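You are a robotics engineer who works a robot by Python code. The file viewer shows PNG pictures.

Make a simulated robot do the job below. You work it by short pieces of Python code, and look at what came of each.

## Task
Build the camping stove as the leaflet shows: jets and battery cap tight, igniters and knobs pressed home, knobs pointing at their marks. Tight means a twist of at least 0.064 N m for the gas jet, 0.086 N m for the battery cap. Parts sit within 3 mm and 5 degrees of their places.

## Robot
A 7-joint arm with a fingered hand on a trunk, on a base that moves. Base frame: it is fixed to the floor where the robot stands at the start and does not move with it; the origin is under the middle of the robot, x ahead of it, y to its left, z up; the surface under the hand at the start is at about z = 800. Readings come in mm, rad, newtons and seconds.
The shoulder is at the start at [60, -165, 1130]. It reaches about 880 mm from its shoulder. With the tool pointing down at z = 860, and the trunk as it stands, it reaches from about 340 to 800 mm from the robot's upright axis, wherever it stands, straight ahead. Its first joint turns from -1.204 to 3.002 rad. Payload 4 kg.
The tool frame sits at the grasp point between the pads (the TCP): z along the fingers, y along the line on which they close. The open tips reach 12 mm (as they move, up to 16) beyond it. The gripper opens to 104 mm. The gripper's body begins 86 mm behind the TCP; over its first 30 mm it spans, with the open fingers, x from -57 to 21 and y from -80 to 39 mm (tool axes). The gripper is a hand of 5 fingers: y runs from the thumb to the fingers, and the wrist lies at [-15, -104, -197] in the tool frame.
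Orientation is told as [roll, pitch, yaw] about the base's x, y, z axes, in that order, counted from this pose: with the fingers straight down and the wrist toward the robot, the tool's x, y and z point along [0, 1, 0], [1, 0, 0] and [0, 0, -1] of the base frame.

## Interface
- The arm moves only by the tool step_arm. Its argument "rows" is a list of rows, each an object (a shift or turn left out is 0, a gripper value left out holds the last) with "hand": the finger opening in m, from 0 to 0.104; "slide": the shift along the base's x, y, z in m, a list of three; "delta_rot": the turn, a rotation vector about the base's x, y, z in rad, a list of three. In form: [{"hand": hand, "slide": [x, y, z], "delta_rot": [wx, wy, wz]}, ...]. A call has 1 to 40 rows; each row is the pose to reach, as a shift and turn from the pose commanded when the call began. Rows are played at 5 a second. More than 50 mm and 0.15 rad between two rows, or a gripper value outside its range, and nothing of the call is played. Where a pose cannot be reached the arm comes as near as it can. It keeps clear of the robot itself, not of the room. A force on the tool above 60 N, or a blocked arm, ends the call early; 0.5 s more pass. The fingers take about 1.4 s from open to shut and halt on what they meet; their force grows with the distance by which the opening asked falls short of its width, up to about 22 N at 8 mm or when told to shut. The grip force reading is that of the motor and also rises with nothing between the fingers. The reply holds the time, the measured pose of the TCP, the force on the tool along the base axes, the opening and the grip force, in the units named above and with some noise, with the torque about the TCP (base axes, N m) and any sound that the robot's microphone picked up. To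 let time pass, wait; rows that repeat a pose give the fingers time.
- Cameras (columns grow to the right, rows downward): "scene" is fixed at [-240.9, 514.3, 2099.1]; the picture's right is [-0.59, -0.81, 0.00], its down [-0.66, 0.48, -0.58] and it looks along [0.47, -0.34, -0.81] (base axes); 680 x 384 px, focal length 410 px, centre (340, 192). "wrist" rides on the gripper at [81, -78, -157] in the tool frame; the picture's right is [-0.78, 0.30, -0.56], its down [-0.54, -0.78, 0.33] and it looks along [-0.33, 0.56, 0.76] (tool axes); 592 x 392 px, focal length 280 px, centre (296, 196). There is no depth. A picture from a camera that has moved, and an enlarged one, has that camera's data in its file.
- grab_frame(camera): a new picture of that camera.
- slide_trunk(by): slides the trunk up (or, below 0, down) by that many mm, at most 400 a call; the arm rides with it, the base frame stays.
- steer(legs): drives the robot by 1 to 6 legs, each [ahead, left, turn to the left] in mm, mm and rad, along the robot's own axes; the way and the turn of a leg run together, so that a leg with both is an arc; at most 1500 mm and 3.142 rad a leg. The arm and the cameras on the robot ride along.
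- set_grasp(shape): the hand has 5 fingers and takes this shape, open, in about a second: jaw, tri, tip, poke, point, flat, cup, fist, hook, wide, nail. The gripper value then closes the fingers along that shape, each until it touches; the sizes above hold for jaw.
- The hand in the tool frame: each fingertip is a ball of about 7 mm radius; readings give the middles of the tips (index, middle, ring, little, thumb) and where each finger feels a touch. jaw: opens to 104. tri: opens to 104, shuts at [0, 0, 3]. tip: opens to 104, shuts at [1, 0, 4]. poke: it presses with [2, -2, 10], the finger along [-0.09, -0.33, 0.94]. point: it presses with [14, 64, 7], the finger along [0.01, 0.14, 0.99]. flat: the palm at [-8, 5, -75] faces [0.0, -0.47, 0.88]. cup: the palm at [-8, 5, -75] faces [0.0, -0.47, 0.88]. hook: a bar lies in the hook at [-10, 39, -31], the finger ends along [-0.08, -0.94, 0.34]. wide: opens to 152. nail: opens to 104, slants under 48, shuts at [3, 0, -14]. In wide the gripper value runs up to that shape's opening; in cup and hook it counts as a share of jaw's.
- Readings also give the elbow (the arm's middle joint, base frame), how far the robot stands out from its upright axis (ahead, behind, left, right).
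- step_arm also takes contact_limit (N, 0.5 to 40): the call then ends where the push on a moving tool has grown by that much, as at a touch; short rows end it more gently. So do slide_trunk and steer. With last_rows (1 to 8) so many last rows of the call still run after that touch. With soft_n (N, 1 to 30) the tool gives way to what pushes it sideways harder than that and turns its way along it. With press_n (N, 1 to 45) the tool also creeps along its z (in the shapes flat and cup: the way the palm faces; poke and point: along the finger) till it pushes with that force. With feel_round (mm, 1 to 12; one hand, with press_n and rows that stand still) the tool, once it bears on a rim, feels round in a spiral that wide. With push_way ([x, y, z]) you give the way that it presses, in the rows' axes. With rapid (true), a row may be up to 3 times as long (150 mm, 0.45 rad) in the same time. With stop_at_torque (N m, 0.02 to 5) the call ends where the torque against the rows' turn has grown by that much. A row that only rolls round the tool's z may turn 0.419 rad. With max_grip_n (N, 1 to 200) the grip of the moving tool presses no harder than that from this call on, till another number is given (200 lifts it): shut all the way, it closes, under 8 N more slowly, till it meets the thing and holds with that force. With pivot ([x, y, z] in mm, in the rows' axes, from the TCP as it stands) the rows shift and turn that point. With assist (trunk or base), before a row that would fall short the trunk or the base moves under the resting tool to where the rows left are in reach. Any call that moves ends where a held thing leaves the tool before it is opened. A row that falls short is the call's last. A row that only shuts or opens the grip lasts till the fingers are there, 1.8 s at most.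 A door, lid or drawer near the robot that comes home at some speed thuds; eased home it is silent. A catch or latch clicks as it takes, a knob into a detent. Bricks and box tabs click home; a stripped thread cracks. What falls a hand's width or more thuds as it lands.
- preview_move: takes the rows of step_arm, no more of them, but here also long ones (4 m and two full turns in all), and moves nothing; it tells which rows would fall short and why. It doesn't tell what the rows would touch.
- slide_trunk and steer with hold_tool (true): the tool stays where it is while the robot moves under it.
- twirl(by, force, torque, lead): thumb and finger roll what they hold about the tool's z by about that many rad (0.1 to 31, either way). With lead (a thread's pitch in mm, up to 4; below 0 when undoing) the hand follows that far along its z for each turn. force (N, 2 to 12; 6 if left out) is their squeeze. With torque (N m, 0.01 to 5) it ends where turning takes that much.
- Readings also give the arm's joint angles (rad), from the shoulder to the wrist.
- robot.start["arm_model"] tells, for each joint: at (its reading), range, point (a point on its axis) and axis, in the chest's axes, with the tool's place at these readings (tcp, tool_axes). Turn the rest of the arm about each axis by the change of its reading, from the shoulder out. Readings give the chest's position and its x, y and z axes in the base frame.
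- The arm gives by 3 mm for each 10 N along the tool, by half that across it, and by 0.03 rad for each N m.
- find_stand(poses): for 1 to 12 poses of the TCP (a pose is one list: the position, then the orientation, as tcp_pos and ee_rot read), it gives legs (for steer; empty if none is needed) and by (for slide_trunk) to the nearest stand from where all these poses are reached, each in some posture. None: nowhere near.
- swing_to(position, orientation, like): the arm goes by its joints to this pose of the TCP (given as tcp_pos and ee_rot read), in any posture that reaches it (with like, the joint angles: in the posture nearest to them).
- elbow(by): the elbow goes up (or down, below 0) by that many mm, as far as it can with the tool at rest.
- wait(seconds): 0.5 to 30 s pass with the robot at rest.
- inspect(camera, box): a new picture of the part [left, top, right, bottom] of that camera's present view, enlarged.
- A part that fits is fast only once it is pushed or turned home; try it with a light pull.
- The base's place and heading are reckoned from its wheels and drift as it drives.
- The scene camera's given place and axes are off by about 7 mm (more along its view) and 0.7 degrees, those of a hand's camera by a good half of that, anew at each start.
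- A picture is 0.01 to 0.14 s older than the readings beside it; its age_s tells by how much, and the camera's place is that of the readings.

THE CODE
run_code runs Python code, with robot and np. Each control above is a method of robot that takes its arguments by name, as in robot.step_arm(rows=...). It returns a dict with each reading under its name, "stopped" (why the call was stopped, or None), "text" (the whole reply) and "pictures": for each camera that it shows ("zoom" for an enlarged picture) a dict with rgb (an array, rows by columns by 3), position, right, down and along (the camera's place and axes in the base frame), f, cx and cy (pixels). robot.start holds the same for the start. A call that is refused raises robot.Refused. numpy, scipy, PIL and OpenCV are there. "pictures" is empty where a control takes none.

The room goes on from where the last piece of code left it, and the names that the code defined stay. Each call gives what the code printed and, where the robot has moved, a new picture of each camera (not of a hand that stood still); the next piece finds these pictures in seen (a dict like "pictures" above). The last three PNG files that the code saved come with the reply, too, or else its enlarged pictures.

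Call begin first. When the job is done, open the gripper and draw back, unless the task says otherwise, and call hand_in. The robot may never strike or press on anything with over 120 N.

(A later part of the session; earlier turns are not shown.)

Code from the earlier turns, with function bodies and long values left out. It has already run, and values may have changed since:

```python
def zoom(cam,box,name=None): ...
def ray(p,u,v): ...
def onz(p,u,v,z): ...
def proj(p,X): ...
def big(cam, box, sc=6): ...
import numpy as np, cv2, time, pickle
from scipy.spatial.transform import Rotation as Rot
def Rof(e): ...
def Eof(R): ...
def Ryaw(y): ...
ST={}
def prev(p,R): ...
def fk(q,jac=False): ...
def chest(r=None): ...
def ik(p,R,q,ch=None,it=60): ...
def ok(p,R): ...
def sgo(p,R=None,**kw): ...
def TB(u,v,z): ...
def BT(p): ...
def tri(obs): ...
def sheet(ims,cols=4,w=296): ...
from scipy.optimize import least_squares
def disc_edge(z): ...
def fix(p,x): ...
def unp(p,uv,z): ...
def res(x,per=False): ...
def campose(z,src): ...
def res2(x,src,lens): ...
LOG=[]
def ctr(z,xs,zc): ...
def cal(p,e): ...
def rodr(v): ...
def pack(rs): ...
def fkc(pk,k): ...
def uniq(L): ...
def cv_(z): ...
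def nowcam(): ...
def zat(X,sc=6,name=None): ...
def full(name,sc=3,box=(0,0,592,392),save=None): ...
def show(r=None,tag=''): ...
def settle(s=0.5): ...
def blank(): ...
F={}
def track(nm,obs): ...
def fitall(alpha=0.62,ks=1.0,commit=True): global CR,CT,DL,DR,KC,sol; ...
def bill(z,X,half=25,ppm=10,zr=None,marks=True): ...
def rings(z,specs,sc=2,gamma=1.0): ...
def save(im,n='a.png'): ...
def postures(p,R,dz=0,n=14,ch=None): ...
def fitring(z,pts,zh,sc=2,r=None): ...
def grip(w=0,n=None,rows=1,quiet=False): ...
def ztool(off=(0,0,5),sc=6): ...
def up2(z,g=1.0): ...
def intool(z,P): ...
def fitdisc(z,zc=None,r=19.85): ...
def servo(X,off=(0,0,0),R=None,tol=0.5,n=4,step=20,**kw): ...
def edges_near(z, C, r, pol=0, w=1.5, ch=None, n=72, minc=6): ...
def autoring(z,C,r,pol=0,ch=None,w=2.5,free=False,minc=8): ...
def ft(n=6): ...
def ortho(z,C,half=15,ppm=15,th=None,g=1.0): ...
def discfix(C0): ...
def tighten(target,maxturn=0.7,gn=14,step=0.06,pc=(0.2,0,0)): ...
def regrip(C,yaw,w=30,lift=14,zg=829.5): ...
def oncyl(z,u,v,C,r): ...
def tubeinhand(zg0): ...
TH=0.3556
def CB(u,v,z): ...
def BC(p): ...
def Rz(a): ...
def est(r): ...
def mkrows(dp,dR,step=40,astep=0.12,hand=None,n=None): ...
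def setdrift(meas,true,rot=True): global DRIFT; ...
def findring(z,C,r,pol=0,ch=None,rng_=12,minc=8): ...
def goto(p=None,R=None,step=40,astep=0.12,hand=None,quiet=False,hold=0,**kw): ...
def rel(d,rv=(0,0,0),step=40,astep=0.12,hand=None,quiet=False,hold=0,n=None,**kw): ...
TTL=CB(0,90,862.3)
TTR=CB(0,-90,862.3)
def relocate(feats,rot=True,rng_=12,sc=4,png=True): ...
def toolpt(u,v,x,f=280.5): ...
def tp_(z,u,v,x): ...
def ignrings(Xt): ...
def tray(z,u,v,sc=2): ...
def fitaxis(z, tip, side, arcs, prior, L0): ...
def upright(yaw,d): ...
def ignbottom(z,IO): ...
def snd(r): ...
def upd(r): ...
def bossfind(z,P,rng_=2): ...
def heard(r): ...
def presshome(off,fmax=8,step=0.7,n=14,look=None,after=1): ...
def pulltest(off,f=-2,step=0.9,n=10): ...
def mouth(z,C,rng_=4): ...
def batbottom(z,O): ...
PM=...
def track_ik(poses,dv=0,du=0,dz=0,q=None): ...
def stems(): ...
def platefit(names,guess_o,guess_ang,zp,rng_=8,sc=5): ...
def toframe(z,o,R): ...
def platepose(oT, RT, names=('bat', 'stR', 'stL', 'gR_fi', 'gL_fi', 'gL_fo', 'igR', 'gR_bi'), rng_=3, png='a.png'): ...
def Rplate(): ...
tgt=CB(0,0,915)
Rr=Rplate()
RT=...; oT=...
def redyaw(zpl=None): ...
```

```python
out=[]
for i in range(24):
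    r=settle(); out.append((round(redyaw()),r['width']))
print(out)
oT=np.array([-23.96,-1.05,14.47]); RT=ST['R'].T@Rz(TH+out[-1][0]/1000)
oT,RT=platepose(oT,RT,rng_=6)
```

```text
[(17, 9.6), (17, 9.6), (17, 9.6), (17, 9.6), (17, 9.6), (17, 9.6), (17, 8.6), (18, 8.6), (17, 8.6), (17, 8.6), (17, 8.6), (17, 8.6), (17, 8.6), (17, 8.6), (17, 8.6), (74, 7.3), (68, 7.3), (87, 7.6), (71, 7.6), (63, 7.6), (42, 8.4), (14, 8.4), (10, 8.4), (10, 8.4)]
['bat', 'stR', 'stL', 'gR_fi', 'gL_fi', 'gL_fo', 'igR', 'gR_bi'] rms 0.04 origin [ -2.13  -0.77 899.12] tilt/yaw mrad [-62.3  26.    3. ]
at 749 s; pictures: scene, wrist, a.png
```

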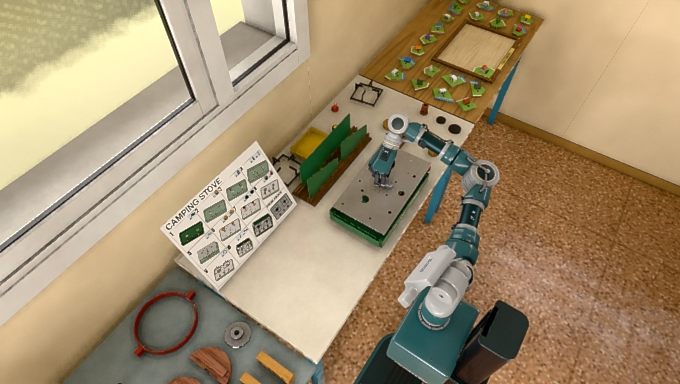

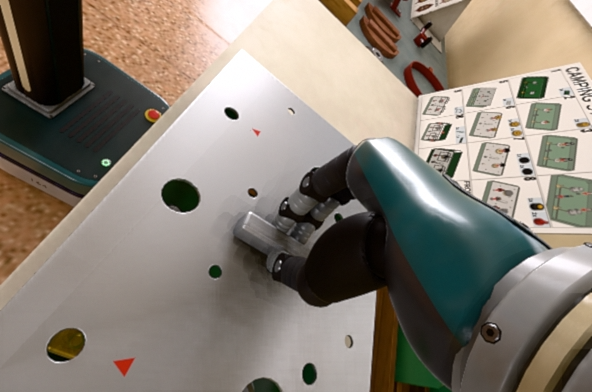

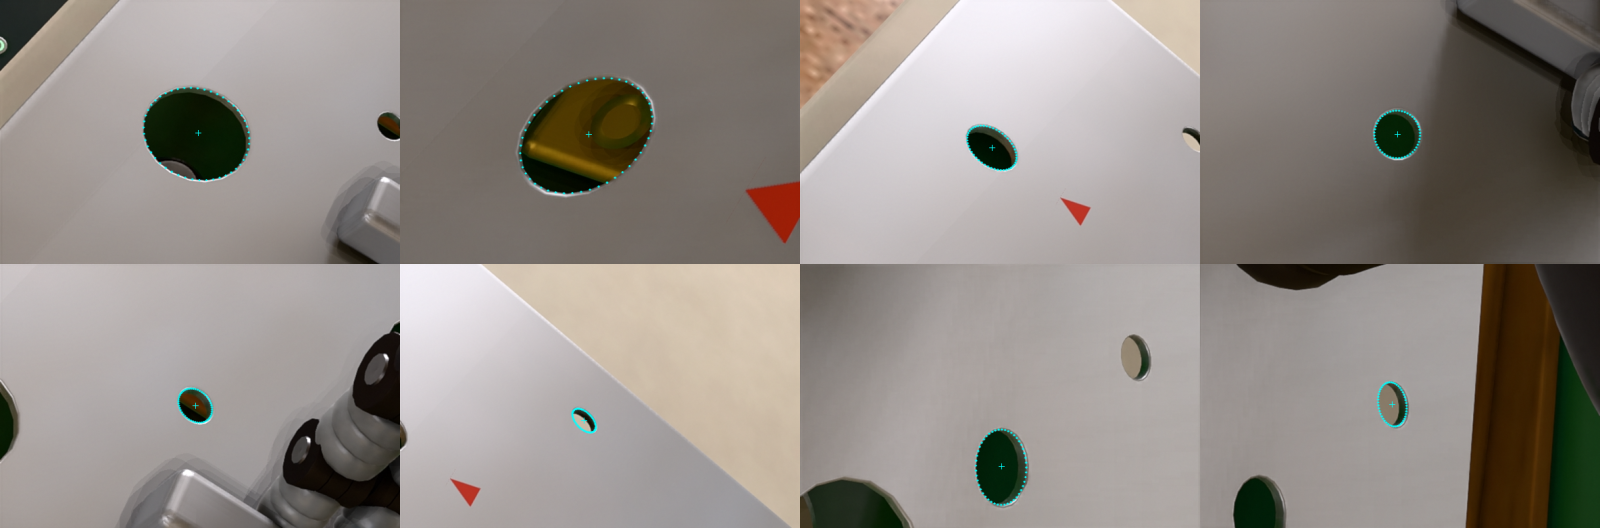

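```python
NM=('bat','stR','stL','gR_fi','gL_fi','gR_bi')
def meas(png=None):
    global oT,RT
    y=redyaw()/1000
    if np.isfinite(y):
        e=Rot.from_matrix(Rz(-TH)@ST['R']@RT).as_rotvec()
        if abs(y-e[2])>0.025:
            Q=ST['R'].T@Rz(y-e[2])@ST['R']; RT=Q@RT; oT=Q@oT
    oT,RT=platepose(oT,RT,NM,rng_=4,png=png)
    return BC(ST['p']+ST['R']@oT),Rot.from_matrix(Rz(-TH)@ST['R']@RT).as_rotvec()
PT0=np.array([-0.4,0])
def plate_to(z):
    Rr=Rplate(); goto(CB(PT0[0],PT0[1],z)-Rr@oT,Rr,step=8,astep=0.03,quiet=True); settle()
plate_to(892); o_,e_=meas()
good_=False
for i in range(10):
    plate_to(877 if np.abs(e_[:2]).max()<0.03 else 888); o_,e_=meas()
    if np.linalg.norm(o_[:2]-PT0)<0.9 and abs(e_[2])<0.007 and np.abs(e_[:2]).max()<0.012 and o_[2]<880: good_=True; break
print(good_,oT)
if good_:
    r=rel((0,0,-30),step=2.0,contact_limit=2.0); settle(); show(); o_,e_=meas('a.png')
```

```text
['bat', 'stR', 'stL', 'gR_fi', 'gL_fi', 'gR_bi'] rms 0.03 origin [ -0.31  -0.68 891.93] tilt/yaw mrad [-12.4  -6.    8.2]
['bat', 'stR', 'stL', 'gR_fi', 'gL_fi', 'gR_bi'] rms 0.03 origin [ -0.1    0.48 877.44] tilt/yaw mrad [5.7 0.7 4.7]
True [-23.45  -2.18  16.51]
 t 755.5 p [ 388.2 -140.5  865.8] e [-0.   -0.1   1.94] raw [388.1, -134.8, 864.5] F [0.1, -0.5, -2.4] T [-0.03, -0.04, 0.02] w 7.2 g 12.3 stop: stopped in row 15: the force on the tool changed by as much as was asked; the commanded pose now lies on the row's line, as far along as the tool got
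    | touch: [[7.5, 5.3, 4.4], [-8.9, 5.8, 4.1], -, -, [0.3, -9.2, 2.5]]
    | stopped in row 15: the force on the tool changed by as much as was asked; the commanded pose now lies on the row's line, as far along as the tool got
 t 756.0 p [ 387.8 -140.   865.7] e [-0.   -0.1   1.94] raw [388.0, -134.7, 864.5] F [0.17, -0.63, -2.69] T [-0.02, -0.03, 0.0] w 7.2 g 12.2 stop: None
    | touch: [[8.0, 4.7, 4.4], [-8.5, 5.1, 4.0], -, -, [-0.2, -9.0, 3.0]]
['bat', 'stR', 'stL', 'gR_fi', 'gL_fi', 'gR_bi'] rms 0.04 origin [  0.29   0.77 848.75] tilt/yaw mrad [5.  2.6 4.5]
at 756 s; pictures: scene, wrist, a.png
```

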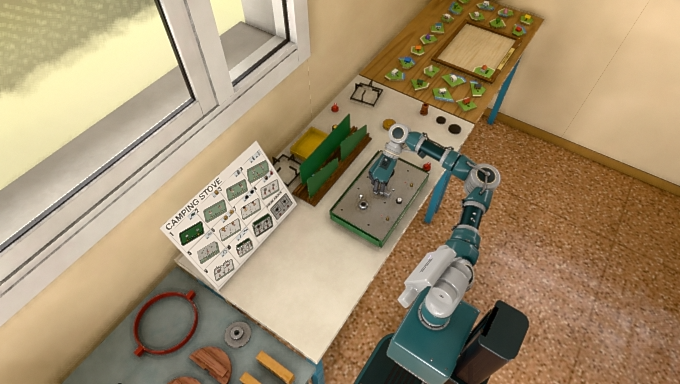

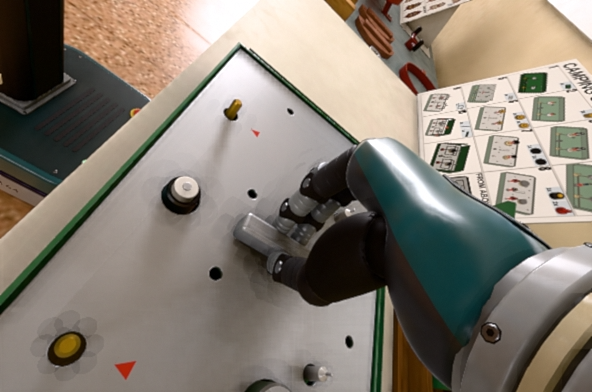

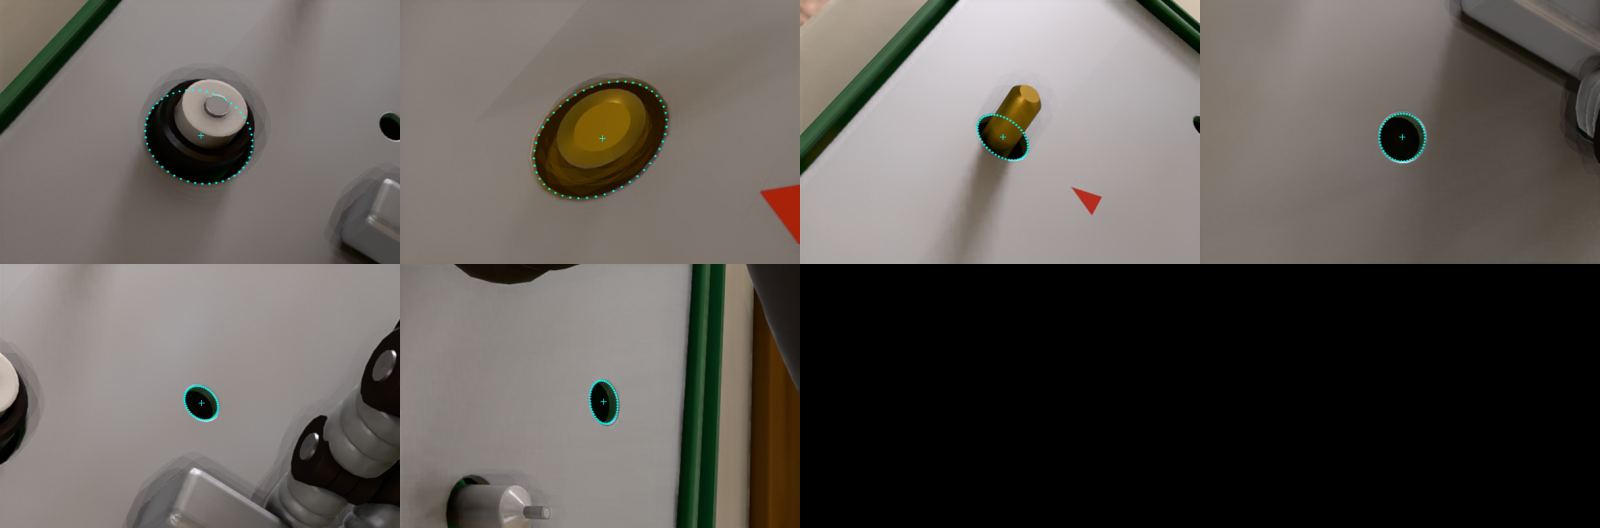

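```python
for i in range(5):
    rel((0,0,-0.7),quiet=True); r=settle(); print(r['mean force'],r['tcp_pos'][2])
    if r['mean force'][2]>0.3: break
o_,e_=meas()
grip(36,quiet=True); settle(); rel((0,0,40),step=10,quiet=True)
sgo(CB(-10,-40,990),Ryaw(TH+1.2),quiet=True); settle(); full('e1',3,(0,0,400,392),save='a.png')
sgo(CB(-10,0,990),Ryaw(TH),quiet=True); settle(); full('e2',3,(0,0,400,392),save='b.png')
```

```text
[0.0, -0.64, -3.3] 864.5
[0.56, -0.49, -1.1] 864.5
[0.08, 1.08, 1.02] 864.4
['bat', 'stR', 'stL', 'gR_fi', 'gL_fi', 'gR_bi'] rms 0.04 origin [  0.14   0.68 847.84] tilt/yaw mrad [4.2 4.7 1.2]
at 768 s; pictures: scene, wrist, a.png, b.png
```

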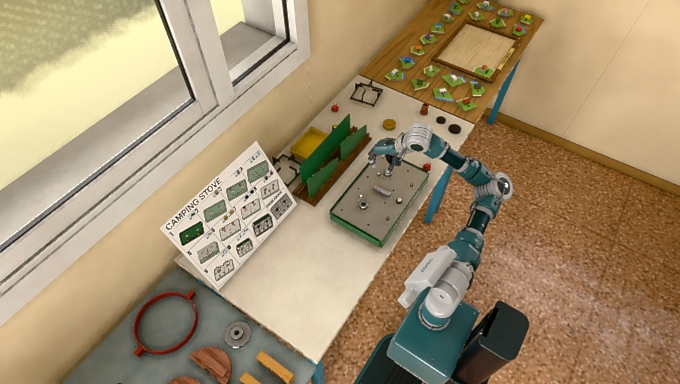

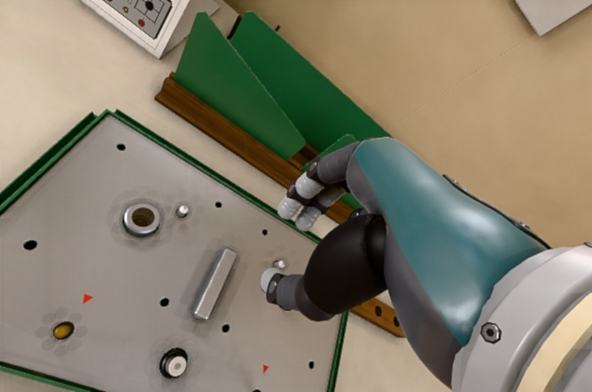

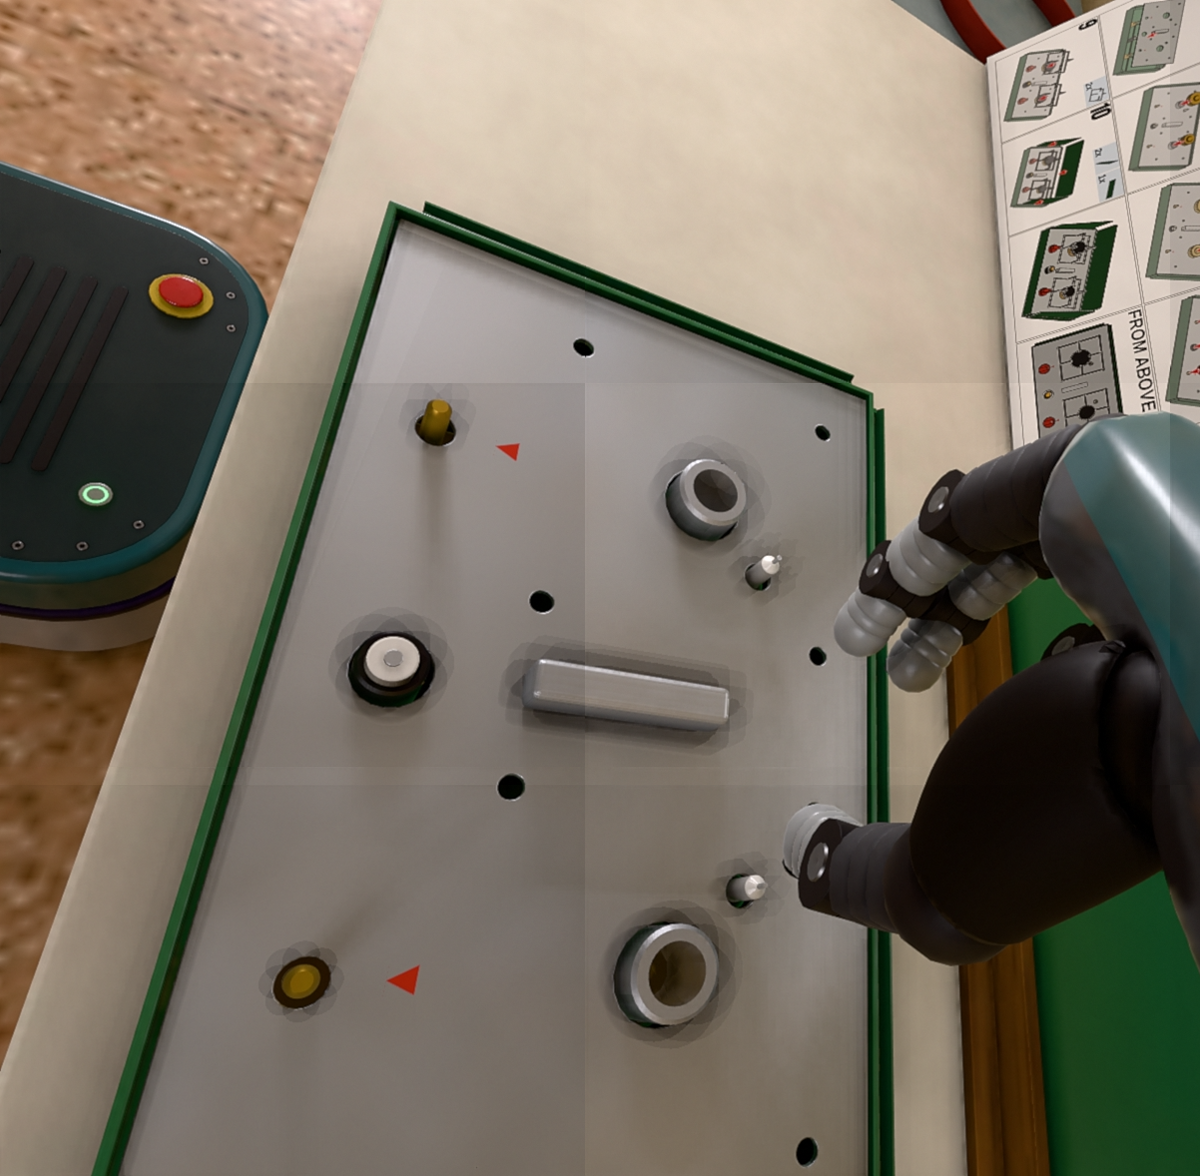

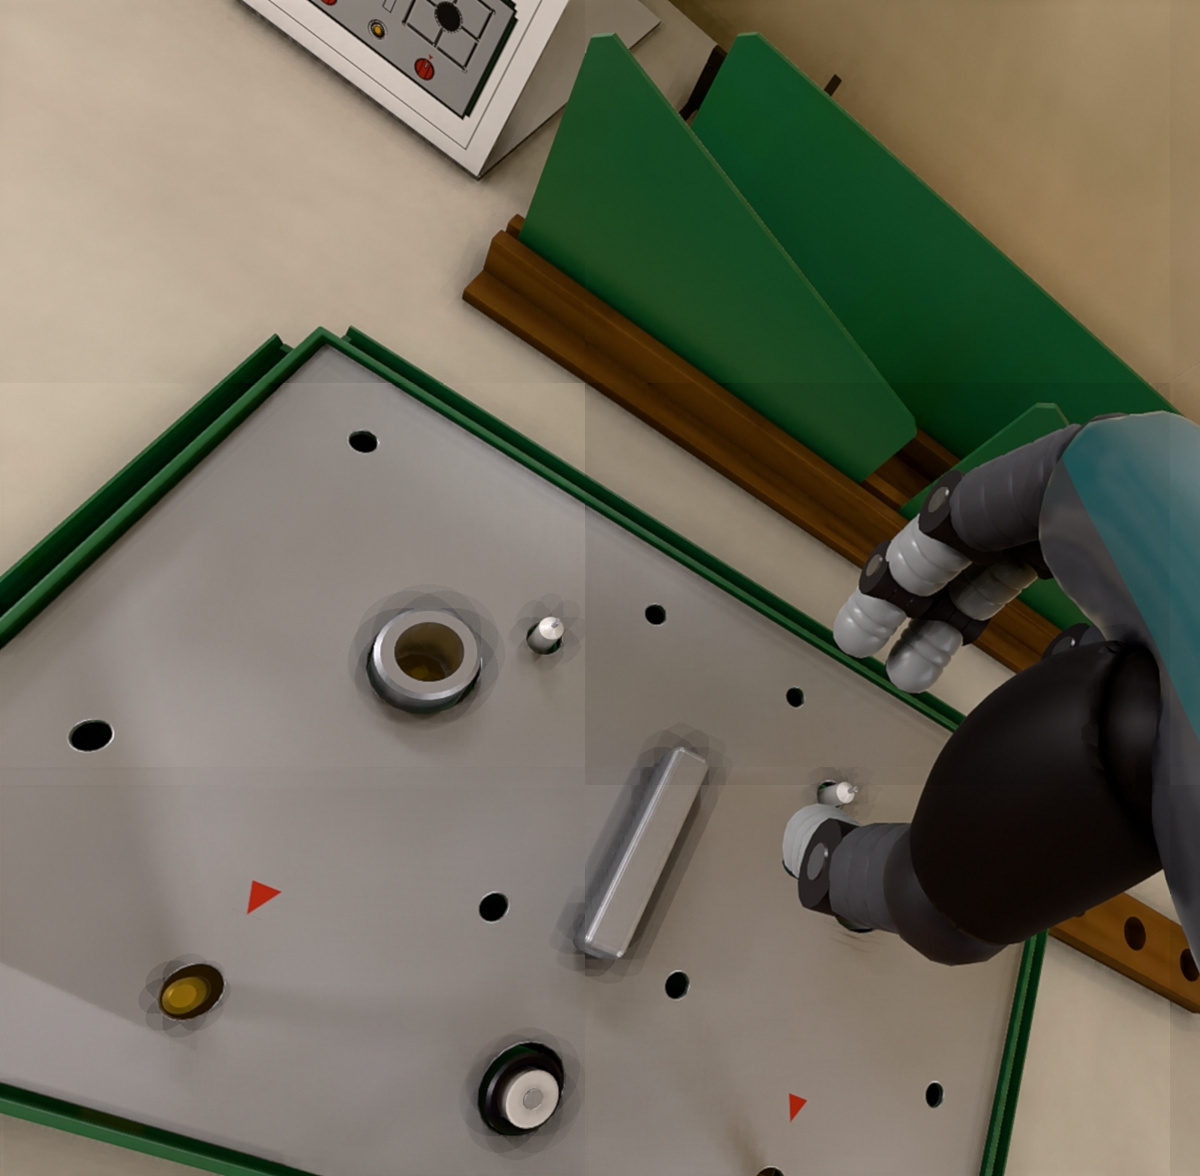

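```python
ZPL=848.0
def inhand(X):
    u,v=proj(nowcam(),X)
    poly=np.array([[272,225],[300,170],[360,130],[400,130],[592,240],[592,392],[440,392],[385,300],[310,335],[250,305],[250,262],[300,255]],np.float32)
    return cv2.pointPolygonTest(poly,(float(u),float(v)),True)>-6 or not(12<u<580 and 10<v<382)
def reloc(rng_=10,names=None,commit=True,png='c.png'):
    m=[];t=[];ims=[];obs=[]
    for nm in names or [n for n in PM if n.startswith('g')]:
        u,v,r=PM[nm]; C=CB(u,v,ZPL)
        if inhand(C): continue
        z=zat(C,5)
        try: a=findring(z,C,r,1,rng_=rng_)
        except Exception: continue
        ims.append(rings(z,[(a[0],a[1])],1))
        if a[2]>35 and abs(a[1]-r)<0.45: m.append(a[0]); t.append(C); obs.append(nm)
    if png and ims: save(sheet(ims,4,300),png)
    m=np.array(m);t=np.array(t); dz=0
    if len(m)>=3:
        s_=np.sqrt(((t-t.mean(0))**2).sum()/((m-m.mean(0))**2).sum()); o=nowcam()['position']; m=o+(m-o)*s_; dz=ZPL-m[0,2]
    print(obs,'dz',round(dz,2))
    if commit and len(m): setdrift(m,t)
    return dz
reloc(4)
sgo(CB(0,100,990),Ryaw(TH),quiet=True)
r=upd(robot.steer(legs=[[-20,-380,0]])); show(); print(BT(r['chest position']))
sgo(CB(-10,-100,970),Ryaw(TH),quiet=True,hand=80); settle(); reloc(12)
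```

```text
['gL_fo', 'gL_fi', 'gL_bo', 'gL_bi', 'gR_fo', 'gR_fi', 'gR_bi'] dz -1.11
drift [-2.1  -6.36 -5.71] res [-0.02 -0.06 -0.02  0.03 -0.01  0.02  0.01 -0.02 -0.02  0.03 -0.02  0.03  0.08 -0.03]
 t 772.9 p [ 486.3 -398.9  990.2] e [0.   0.   0.35] raw [489.2, -393.5, 990.1] F [-0.5, 0.6, 0.6] T [-0.02, -0.01, -0.02] w 37.5 g 0.1 stop: None
[-125.24 -242.15  991.1 ]
['gL_fi', 'gL_bi', 'gR_fo', 'gR_fi', 'gR_bi'] dz 0.37
drift [ 0.06 -8.19 -3.93] res [ 0.01 -0.    0.   -0.01 -0.    0.01 -0.02 -0.02  0.01  0.02]
at 775 s; pictures: scene, wrist, c.png
```

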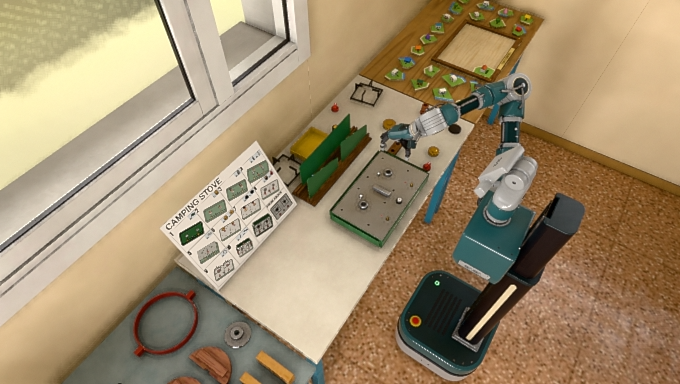

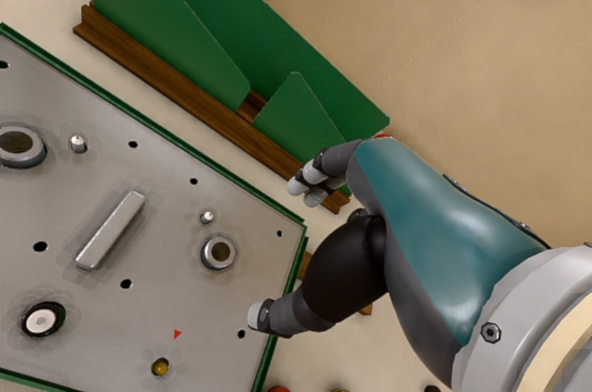

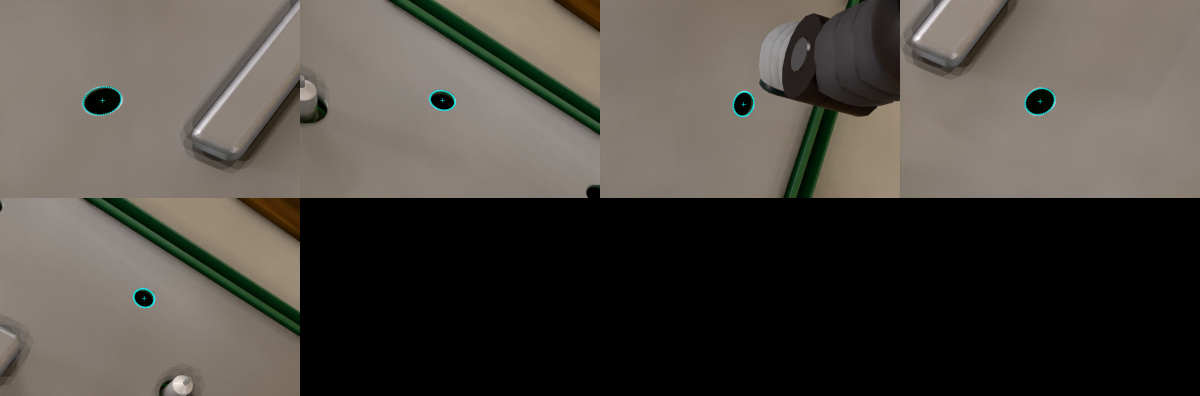

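```python
def rescale(C,dz):
    o=nowcam()['position']; C=np.array(C,float)
    # true height of the camera is est+dz: re-intersect the same ray
    d=C-o; return o+[0,0,dz]+d*(C[2]-(o[2]+dz))/d[2]
dz=reloc(3)
for C in (TTL,TTR):
    a=findring(zat(C,5),C,9.7,1,rng_=3); print(BC(rescale(a[0],dz)),a[1:])
HL=F['headL'].copy(); HS=F['headS'].copy()
sgo((HL[0]-40,HL[1]-30,960),Ryaw(TH),quiet=True)
sgo((HL[0]-25,HL[1]-20,885),Ryaw(TH),quiet=True); settle(); h1=zat(HL-[0,0,8],3.5)
a=findring(h1,HL-[0,0,4],29.5,-1,(.7,0,-1),rng_=5); print(a); b=findring(h1,HL,9,0,rng_=5); print(b)
save(rings(h1,[(a[0],a[1]),(b[0],b[1])])); save(bill(h1,a[0],40,14,(770,850))[0],'b.png')
```

```text
['gL_fi', 'gL_bi', 'gR_fo', 'gR_fi', 'gR_bi'] dz 0.34
drift [ 0.06 -8.19 -3.92] res [-0.   -0.01 -0.   -0.01 -0.01  0.01 -0.01 -0.    0.02  0.01]
[ -0.26  89.96 862.3 ] (np.float64(9.68), 60)
[ -0.19 -89.51 862.3 ] (np.float64(9.66), 72)
(array([ 673.26, -421.93,  813.87]), np.float64(29.39), 37)
(array([ 670.38, -420.4 ,  817.87]), np.float64(9.77), 21)
at 778 s; pictures: scene, wrist, c.png, a.png, b.png
```

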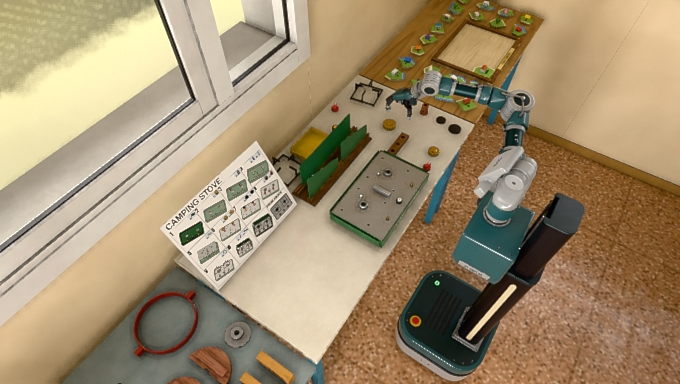

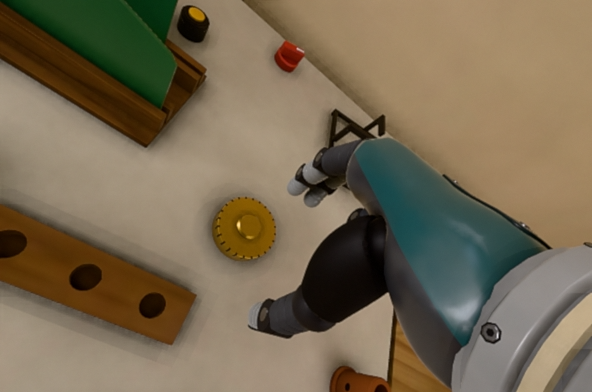

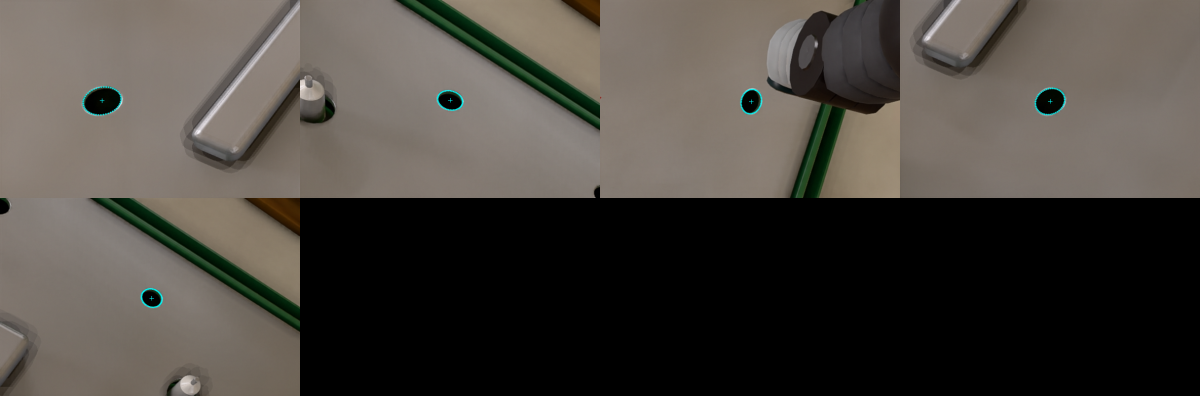

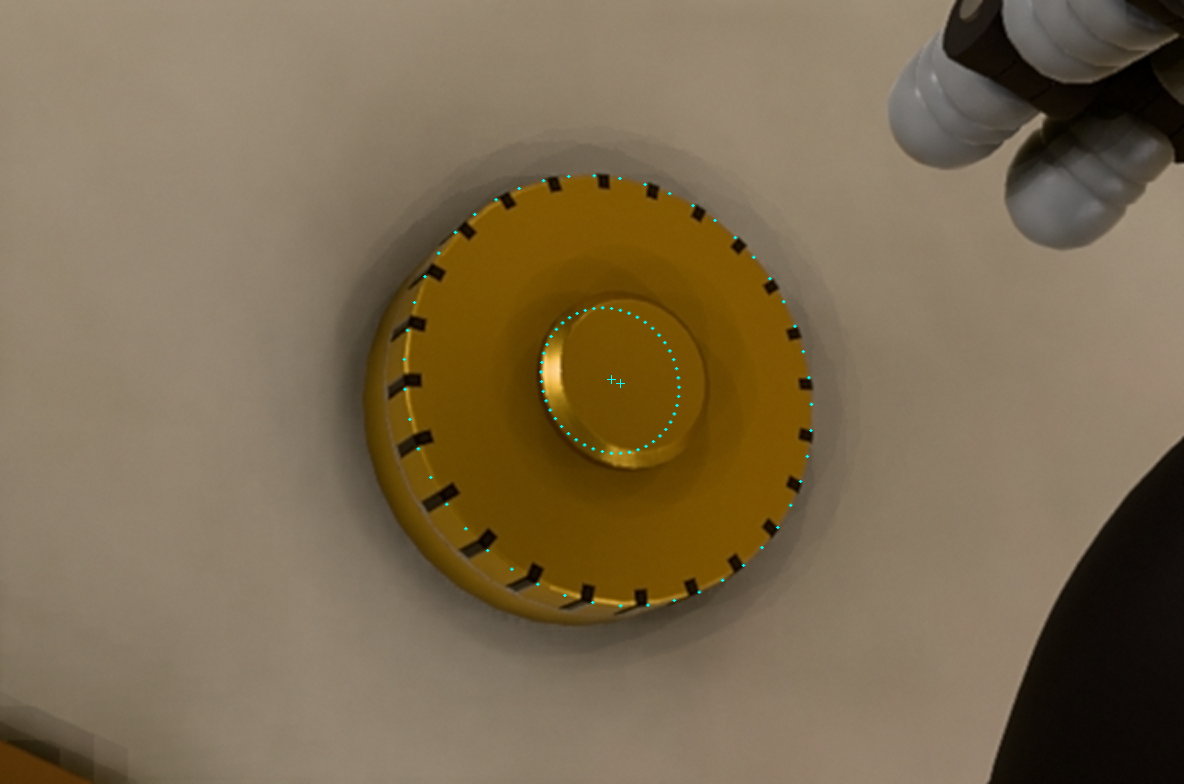

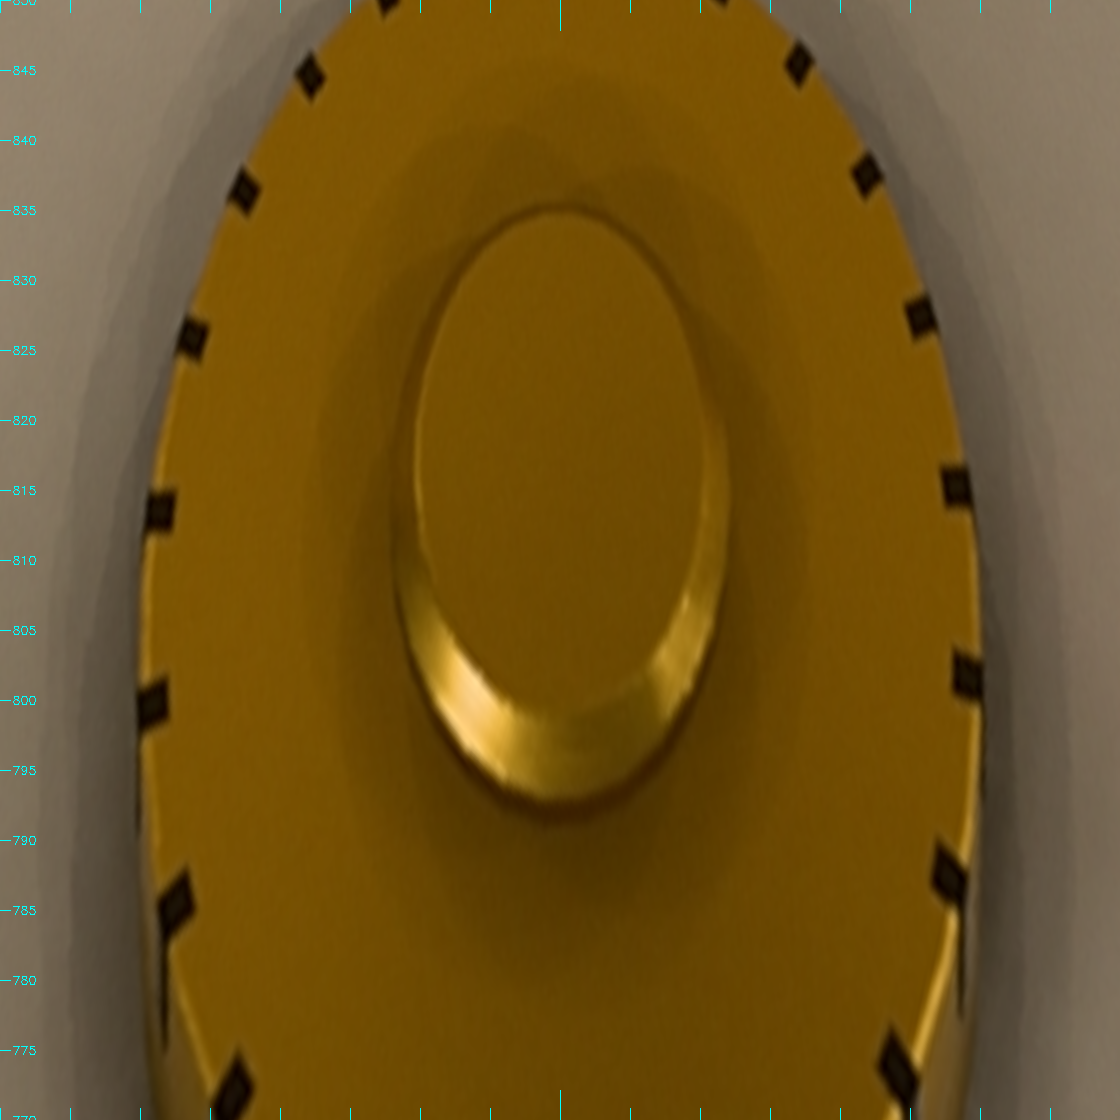

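```python
print(fitring(h1,[(364,400),(375,480),(430,565),(500,610),(580,626),(378,325)],800), fitring(h1,[(604,175),(700,207),(774,283),(812,383),(800,487),(739,568),(553,178),(466,225)],814))
def ports(z,C,r):
    # dark port marks on the top face -> circle fit
    im=z['rgb'].astype(float); lvl=np.percentile(im[...,0],60)
    m=(im[...,0]<0.42*lvl).astype(np.uint8); n,lab,st,ce=cv2.connectedComponentsWithStats(m)
    P=np.array([unp(z,[ce[k]+.5],C[2])[0] for k in range(1,n) if 12<st[k,4]<400]); P=P[np.abs(np.linalg.norm(P[:,:2]-C[:2],axis=1)-r)<3]
    dirc=C[:2]-z['position'][:2]; dirc/=np.linalg.norm(dirc); P=P[((P[:,:2]-C[:2])@dirc)>-0.25*r]
    f=least_squares(lambda y:np.linalg.norm(P[:,:2]-y[:2],axis=1)-y[2],[*C[:2],r],loss='cauchy',f_scale=0.15)
    return np.r_[f.x[:2],C[2]],f.x[2].round(2),len(P)
C_,r_,n_=ports(h1,np.array([673.2,-422,814.]),28.6); print(C_,r_,n_)
servo((C_[0],C_[1],845),(0,0,0),Ryaw(TH),n=1)
servo((C_[0],C_[1],813),(0,0,0),Ryaw(TH),step=8,n=3,contact_limit=3); show()
z=zat(C_,3.5); C2,r_,n_=ports(z,C_,28.6); print(C2,r_,n_,intool(z,C2)); save(rings(z,[(C2,30),(C2-[0,0,14],30)]))
```

```text
(array([ 671.81, -421.68,   28.77]), np.float64(0.11)) (array([ 673.66, -421.99,   29.28]), np.float64(0.1))
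[ 673.39 -421.93  814.  ] 28.58 14
servo 0 err [0.2  1.14 0.9 ] rot [ 4.41 -2.12  7.87] mrad
servo 2 err [-0.28  0.31  0.7 ] rot [-2.73  1.46 -0.97] mrad
 t 782.9 p [ 673.7 -422.2  812.3] e [ 0.   -0.    0.36] raw [675.5, -411.5, 812.7] F [0.04, 0.13, 0.11] T [-0.02, -0.01, 0.0] w 78.5 g 0.1 stop: None
[ 671.7  -422.99  814.  ] 28.02 7 [-0.01 -2.1  -1.7 ]
at 783 s; pictures: scene, wrist, a.png
```

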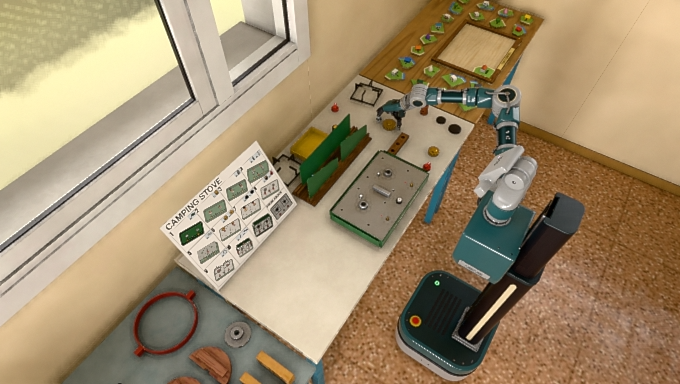

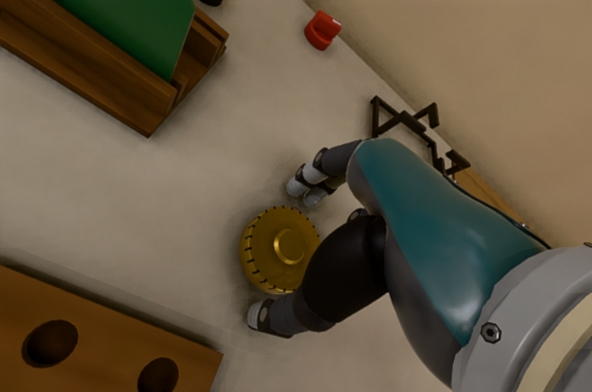

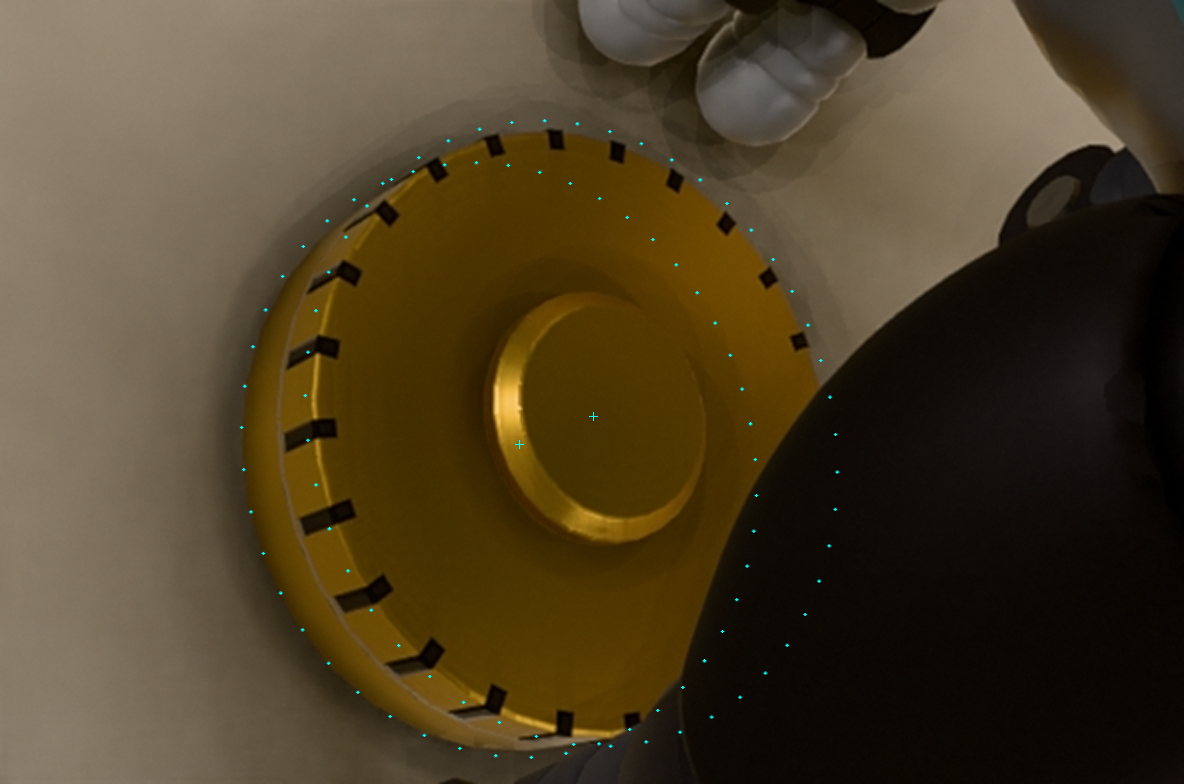

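```python
for a_,b_ in [((603,181),(555,139)),((698,213),(675,181)),((771,286),(768,277)),((554,184),(494,145)),((793,333),(799,341))]:
    print(tri([(h1,a_[0]/2,a_[1]/2),(z,b_[0]/2,b_[1]/2)]))
pts=[(555,139),(617,152),(675,181),(725,223),(768,277),(799,341),(494,145),(437,170),(389,213),(352,273),(330,346),(327,428),(346,511),(382,585),(434,651),(497,695),(565,720),(632,720)]
pts1=[(603,181),(653,191),(698,213),(738,246),(771,286),(793,333),(805,384),(806,435),(794,484),(769,527),(735,563),(692,587),(554,184),(507,201),(467,231),(437,273),(418,323),(414,380),(424,437),(450,490)]
for h in (812,814,816): print(h,fitring(z,pts,h),fitring(h1,pts1,h))
print(ST['r']['fingertips'])
```

```text
(array([ 689.67, -400.51,  815.29]), array([1.1, 1.1]))
(array([ 697.94, -412.42,  815.56]), array([1.15, 1.15]))
(array([ 699.83, -426.98,  814.95]), array([1.11, 1.11]))
(array([ 683.  , -396.61,  816.02]), array([1.11, 1.11]))
(array([ 697.08, -433.83,  815.59]), array([1.11, 1.11]))
812 (array([ 673.  , -423.53,   28.35]), np.float64(0.06)) (array([ 674.63, -422.11,   28.67]), np.float64(0.07))
814 (array([ 671.73, -422.96,   28.  ]), np.float64(0.06)) (array([ 673.52, -421.9 ,   28.43]), np.float64(0.07))
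816 (array([ 670.46, -422.39,   27.64]), np.float64(0.05)) (array([ 672.4 , -421.69,   28.18]), np.float64(0.07))
[[8.7, 47.4, 3.6], [-7.9, 46.0, 3.6], [-24.9, -7.1, -55.2], [-36.1, -9.3, -62.7], [-0.2, -48.3, 3.2]]
at 783 s; pictures: none, as the robot has not moved
```

```python
r=rel((0,0,-6),step=0.5,contact_limit=1.5); settle(); show()
z=zat(C_,3.5); save(up2(z))
```

```text
t 784.9 p [ 673.3 -420.9  810.5] e [ 0.   -0.    0.36] raw [674.2, -411.0, 812.8] F [-0.1, 0.4, 0.6] T [-0.02, -0.06, -0.02] w 78.5 g 0.2 stop: stopped in row 7: the force on the tool changed by as much as was asked; the commanded pose now lies on the row's line, as far along as the tool got
    | touch: [-, [-13.0, 47.8, 11.2], -, -, -]
    | stopped in row 7: the force on the tool changed by as much as was asked; the commanded pose now lies on the row's line, as far along as the tool got
 t 785.4 p [ 673.4 -420.8  811.8] e [-0.   -0.01  0.36] raw [674.1, -411.2, 813.4] F [-0.11, -0.07, 0.87] T [0.02, -0.11, 0.01] w 79.6 g 0.1 stop: None
    | touch: [-, [-11.8, 48.9, 13.3], -, -, -]
at 785 s; pictures: scene, wrist, a.png
```

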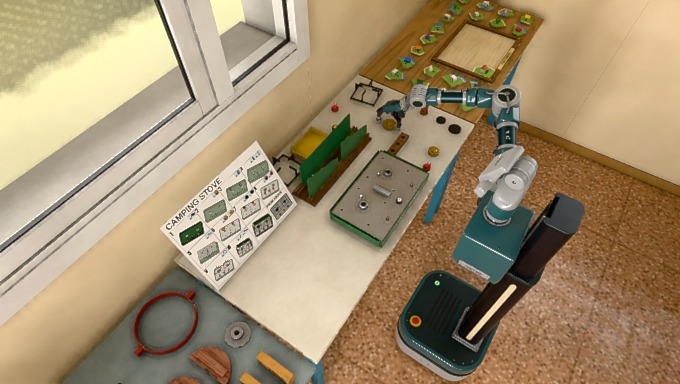

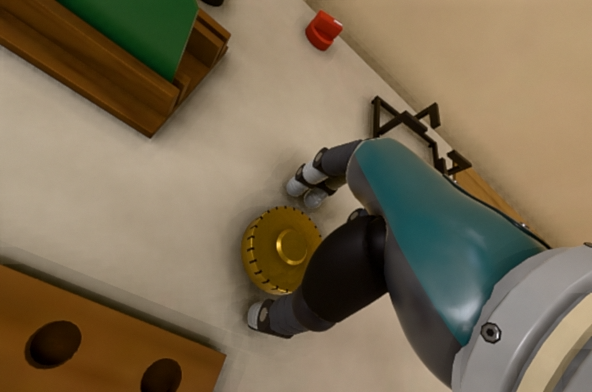

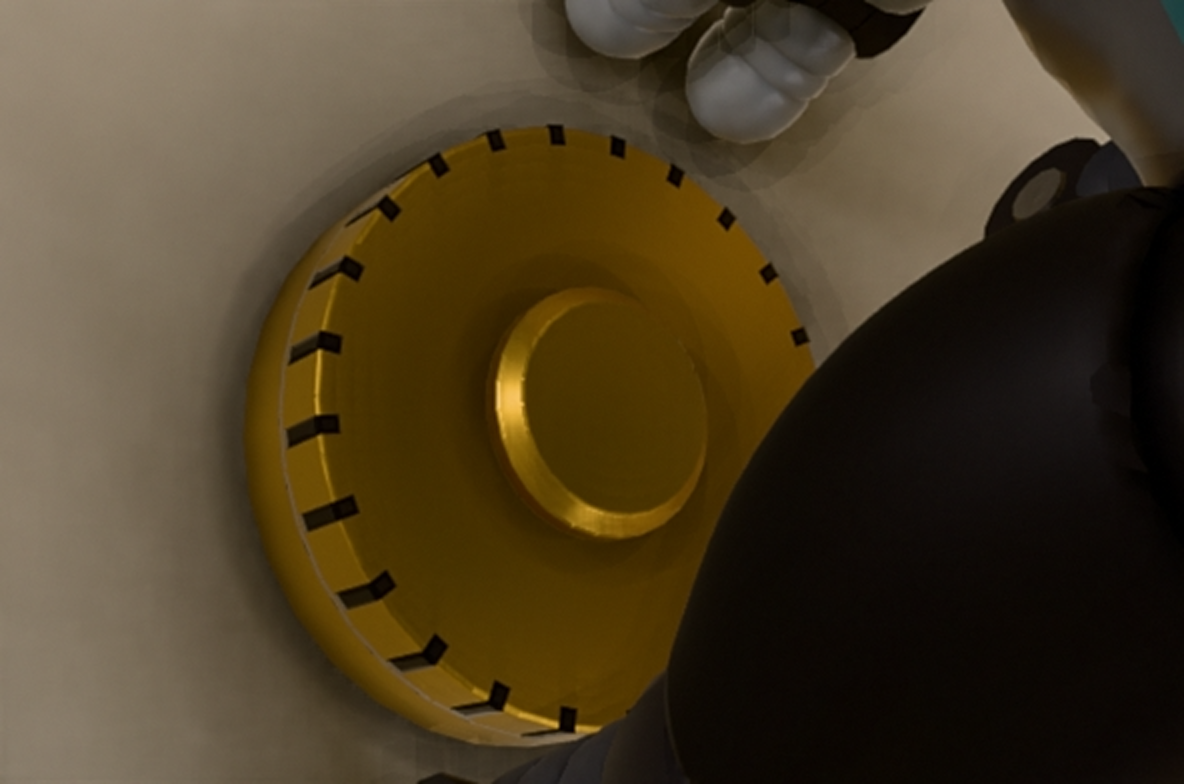

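```python
rel(ST['R']@[-0.7,-1.5,0]+[0,0,1.0],quiet=True)
grip(0,10); settle(); zg=ztool((0,0,3),3.5)
rel((0,0,30),step=6); settle(); show()
zh=ztool((0,0,3),3.5); save(up2(zg),'b.png'); save(up2(zh))
```

```text
t 787.4 p [ 672.9 -422.6  812. ] e [ 0.   -0.    0.36] raw [673.4, -411.0, 812.5] F [0.17, -0.23, 0.48] T [0.02, -0.01, -0.01] w 53.2 g 10.0 stop: None
    | touch: [-, [-6.5, 25.1, 4.3], -, -, [0.2, -30.9, 3.6]]
    tips [9.6, 32.4, 4.0] [-0.3, -37.3, 3.7]
 t 790.0 p [ 672.1 -421.7  841.8] e [ 0.   -0.    0.36] raw [671.9, -412.5, 841.5] F [0.8, -0.2, -0.5] T [-0.02, 0.02, 0.0] w 50.3 g 9.7 stop: None
    | touch: [[9.0, 26.8, 4.2], [-6.6, 26.2, 3.8], -, -, [0.6, -27.9, 2.9]]
 t 790.5 p [ 672.1 -421.6  841.8] e [ 0.   -0.    0.36] raw [671.9, -412.4, 841.7] F [-0.11, 0.19, -0.95] T [0.01, 0.0, 0.02] w 50.3 g 9.9 stop: None
    | touch: [[8.9, 27.1, 4.0], [-7.6, 26.3, 4.1], -, -, [0.4, -29.5, 2.7]]
at 791 s; pictures: scene, wrist, b.png, a.png
```

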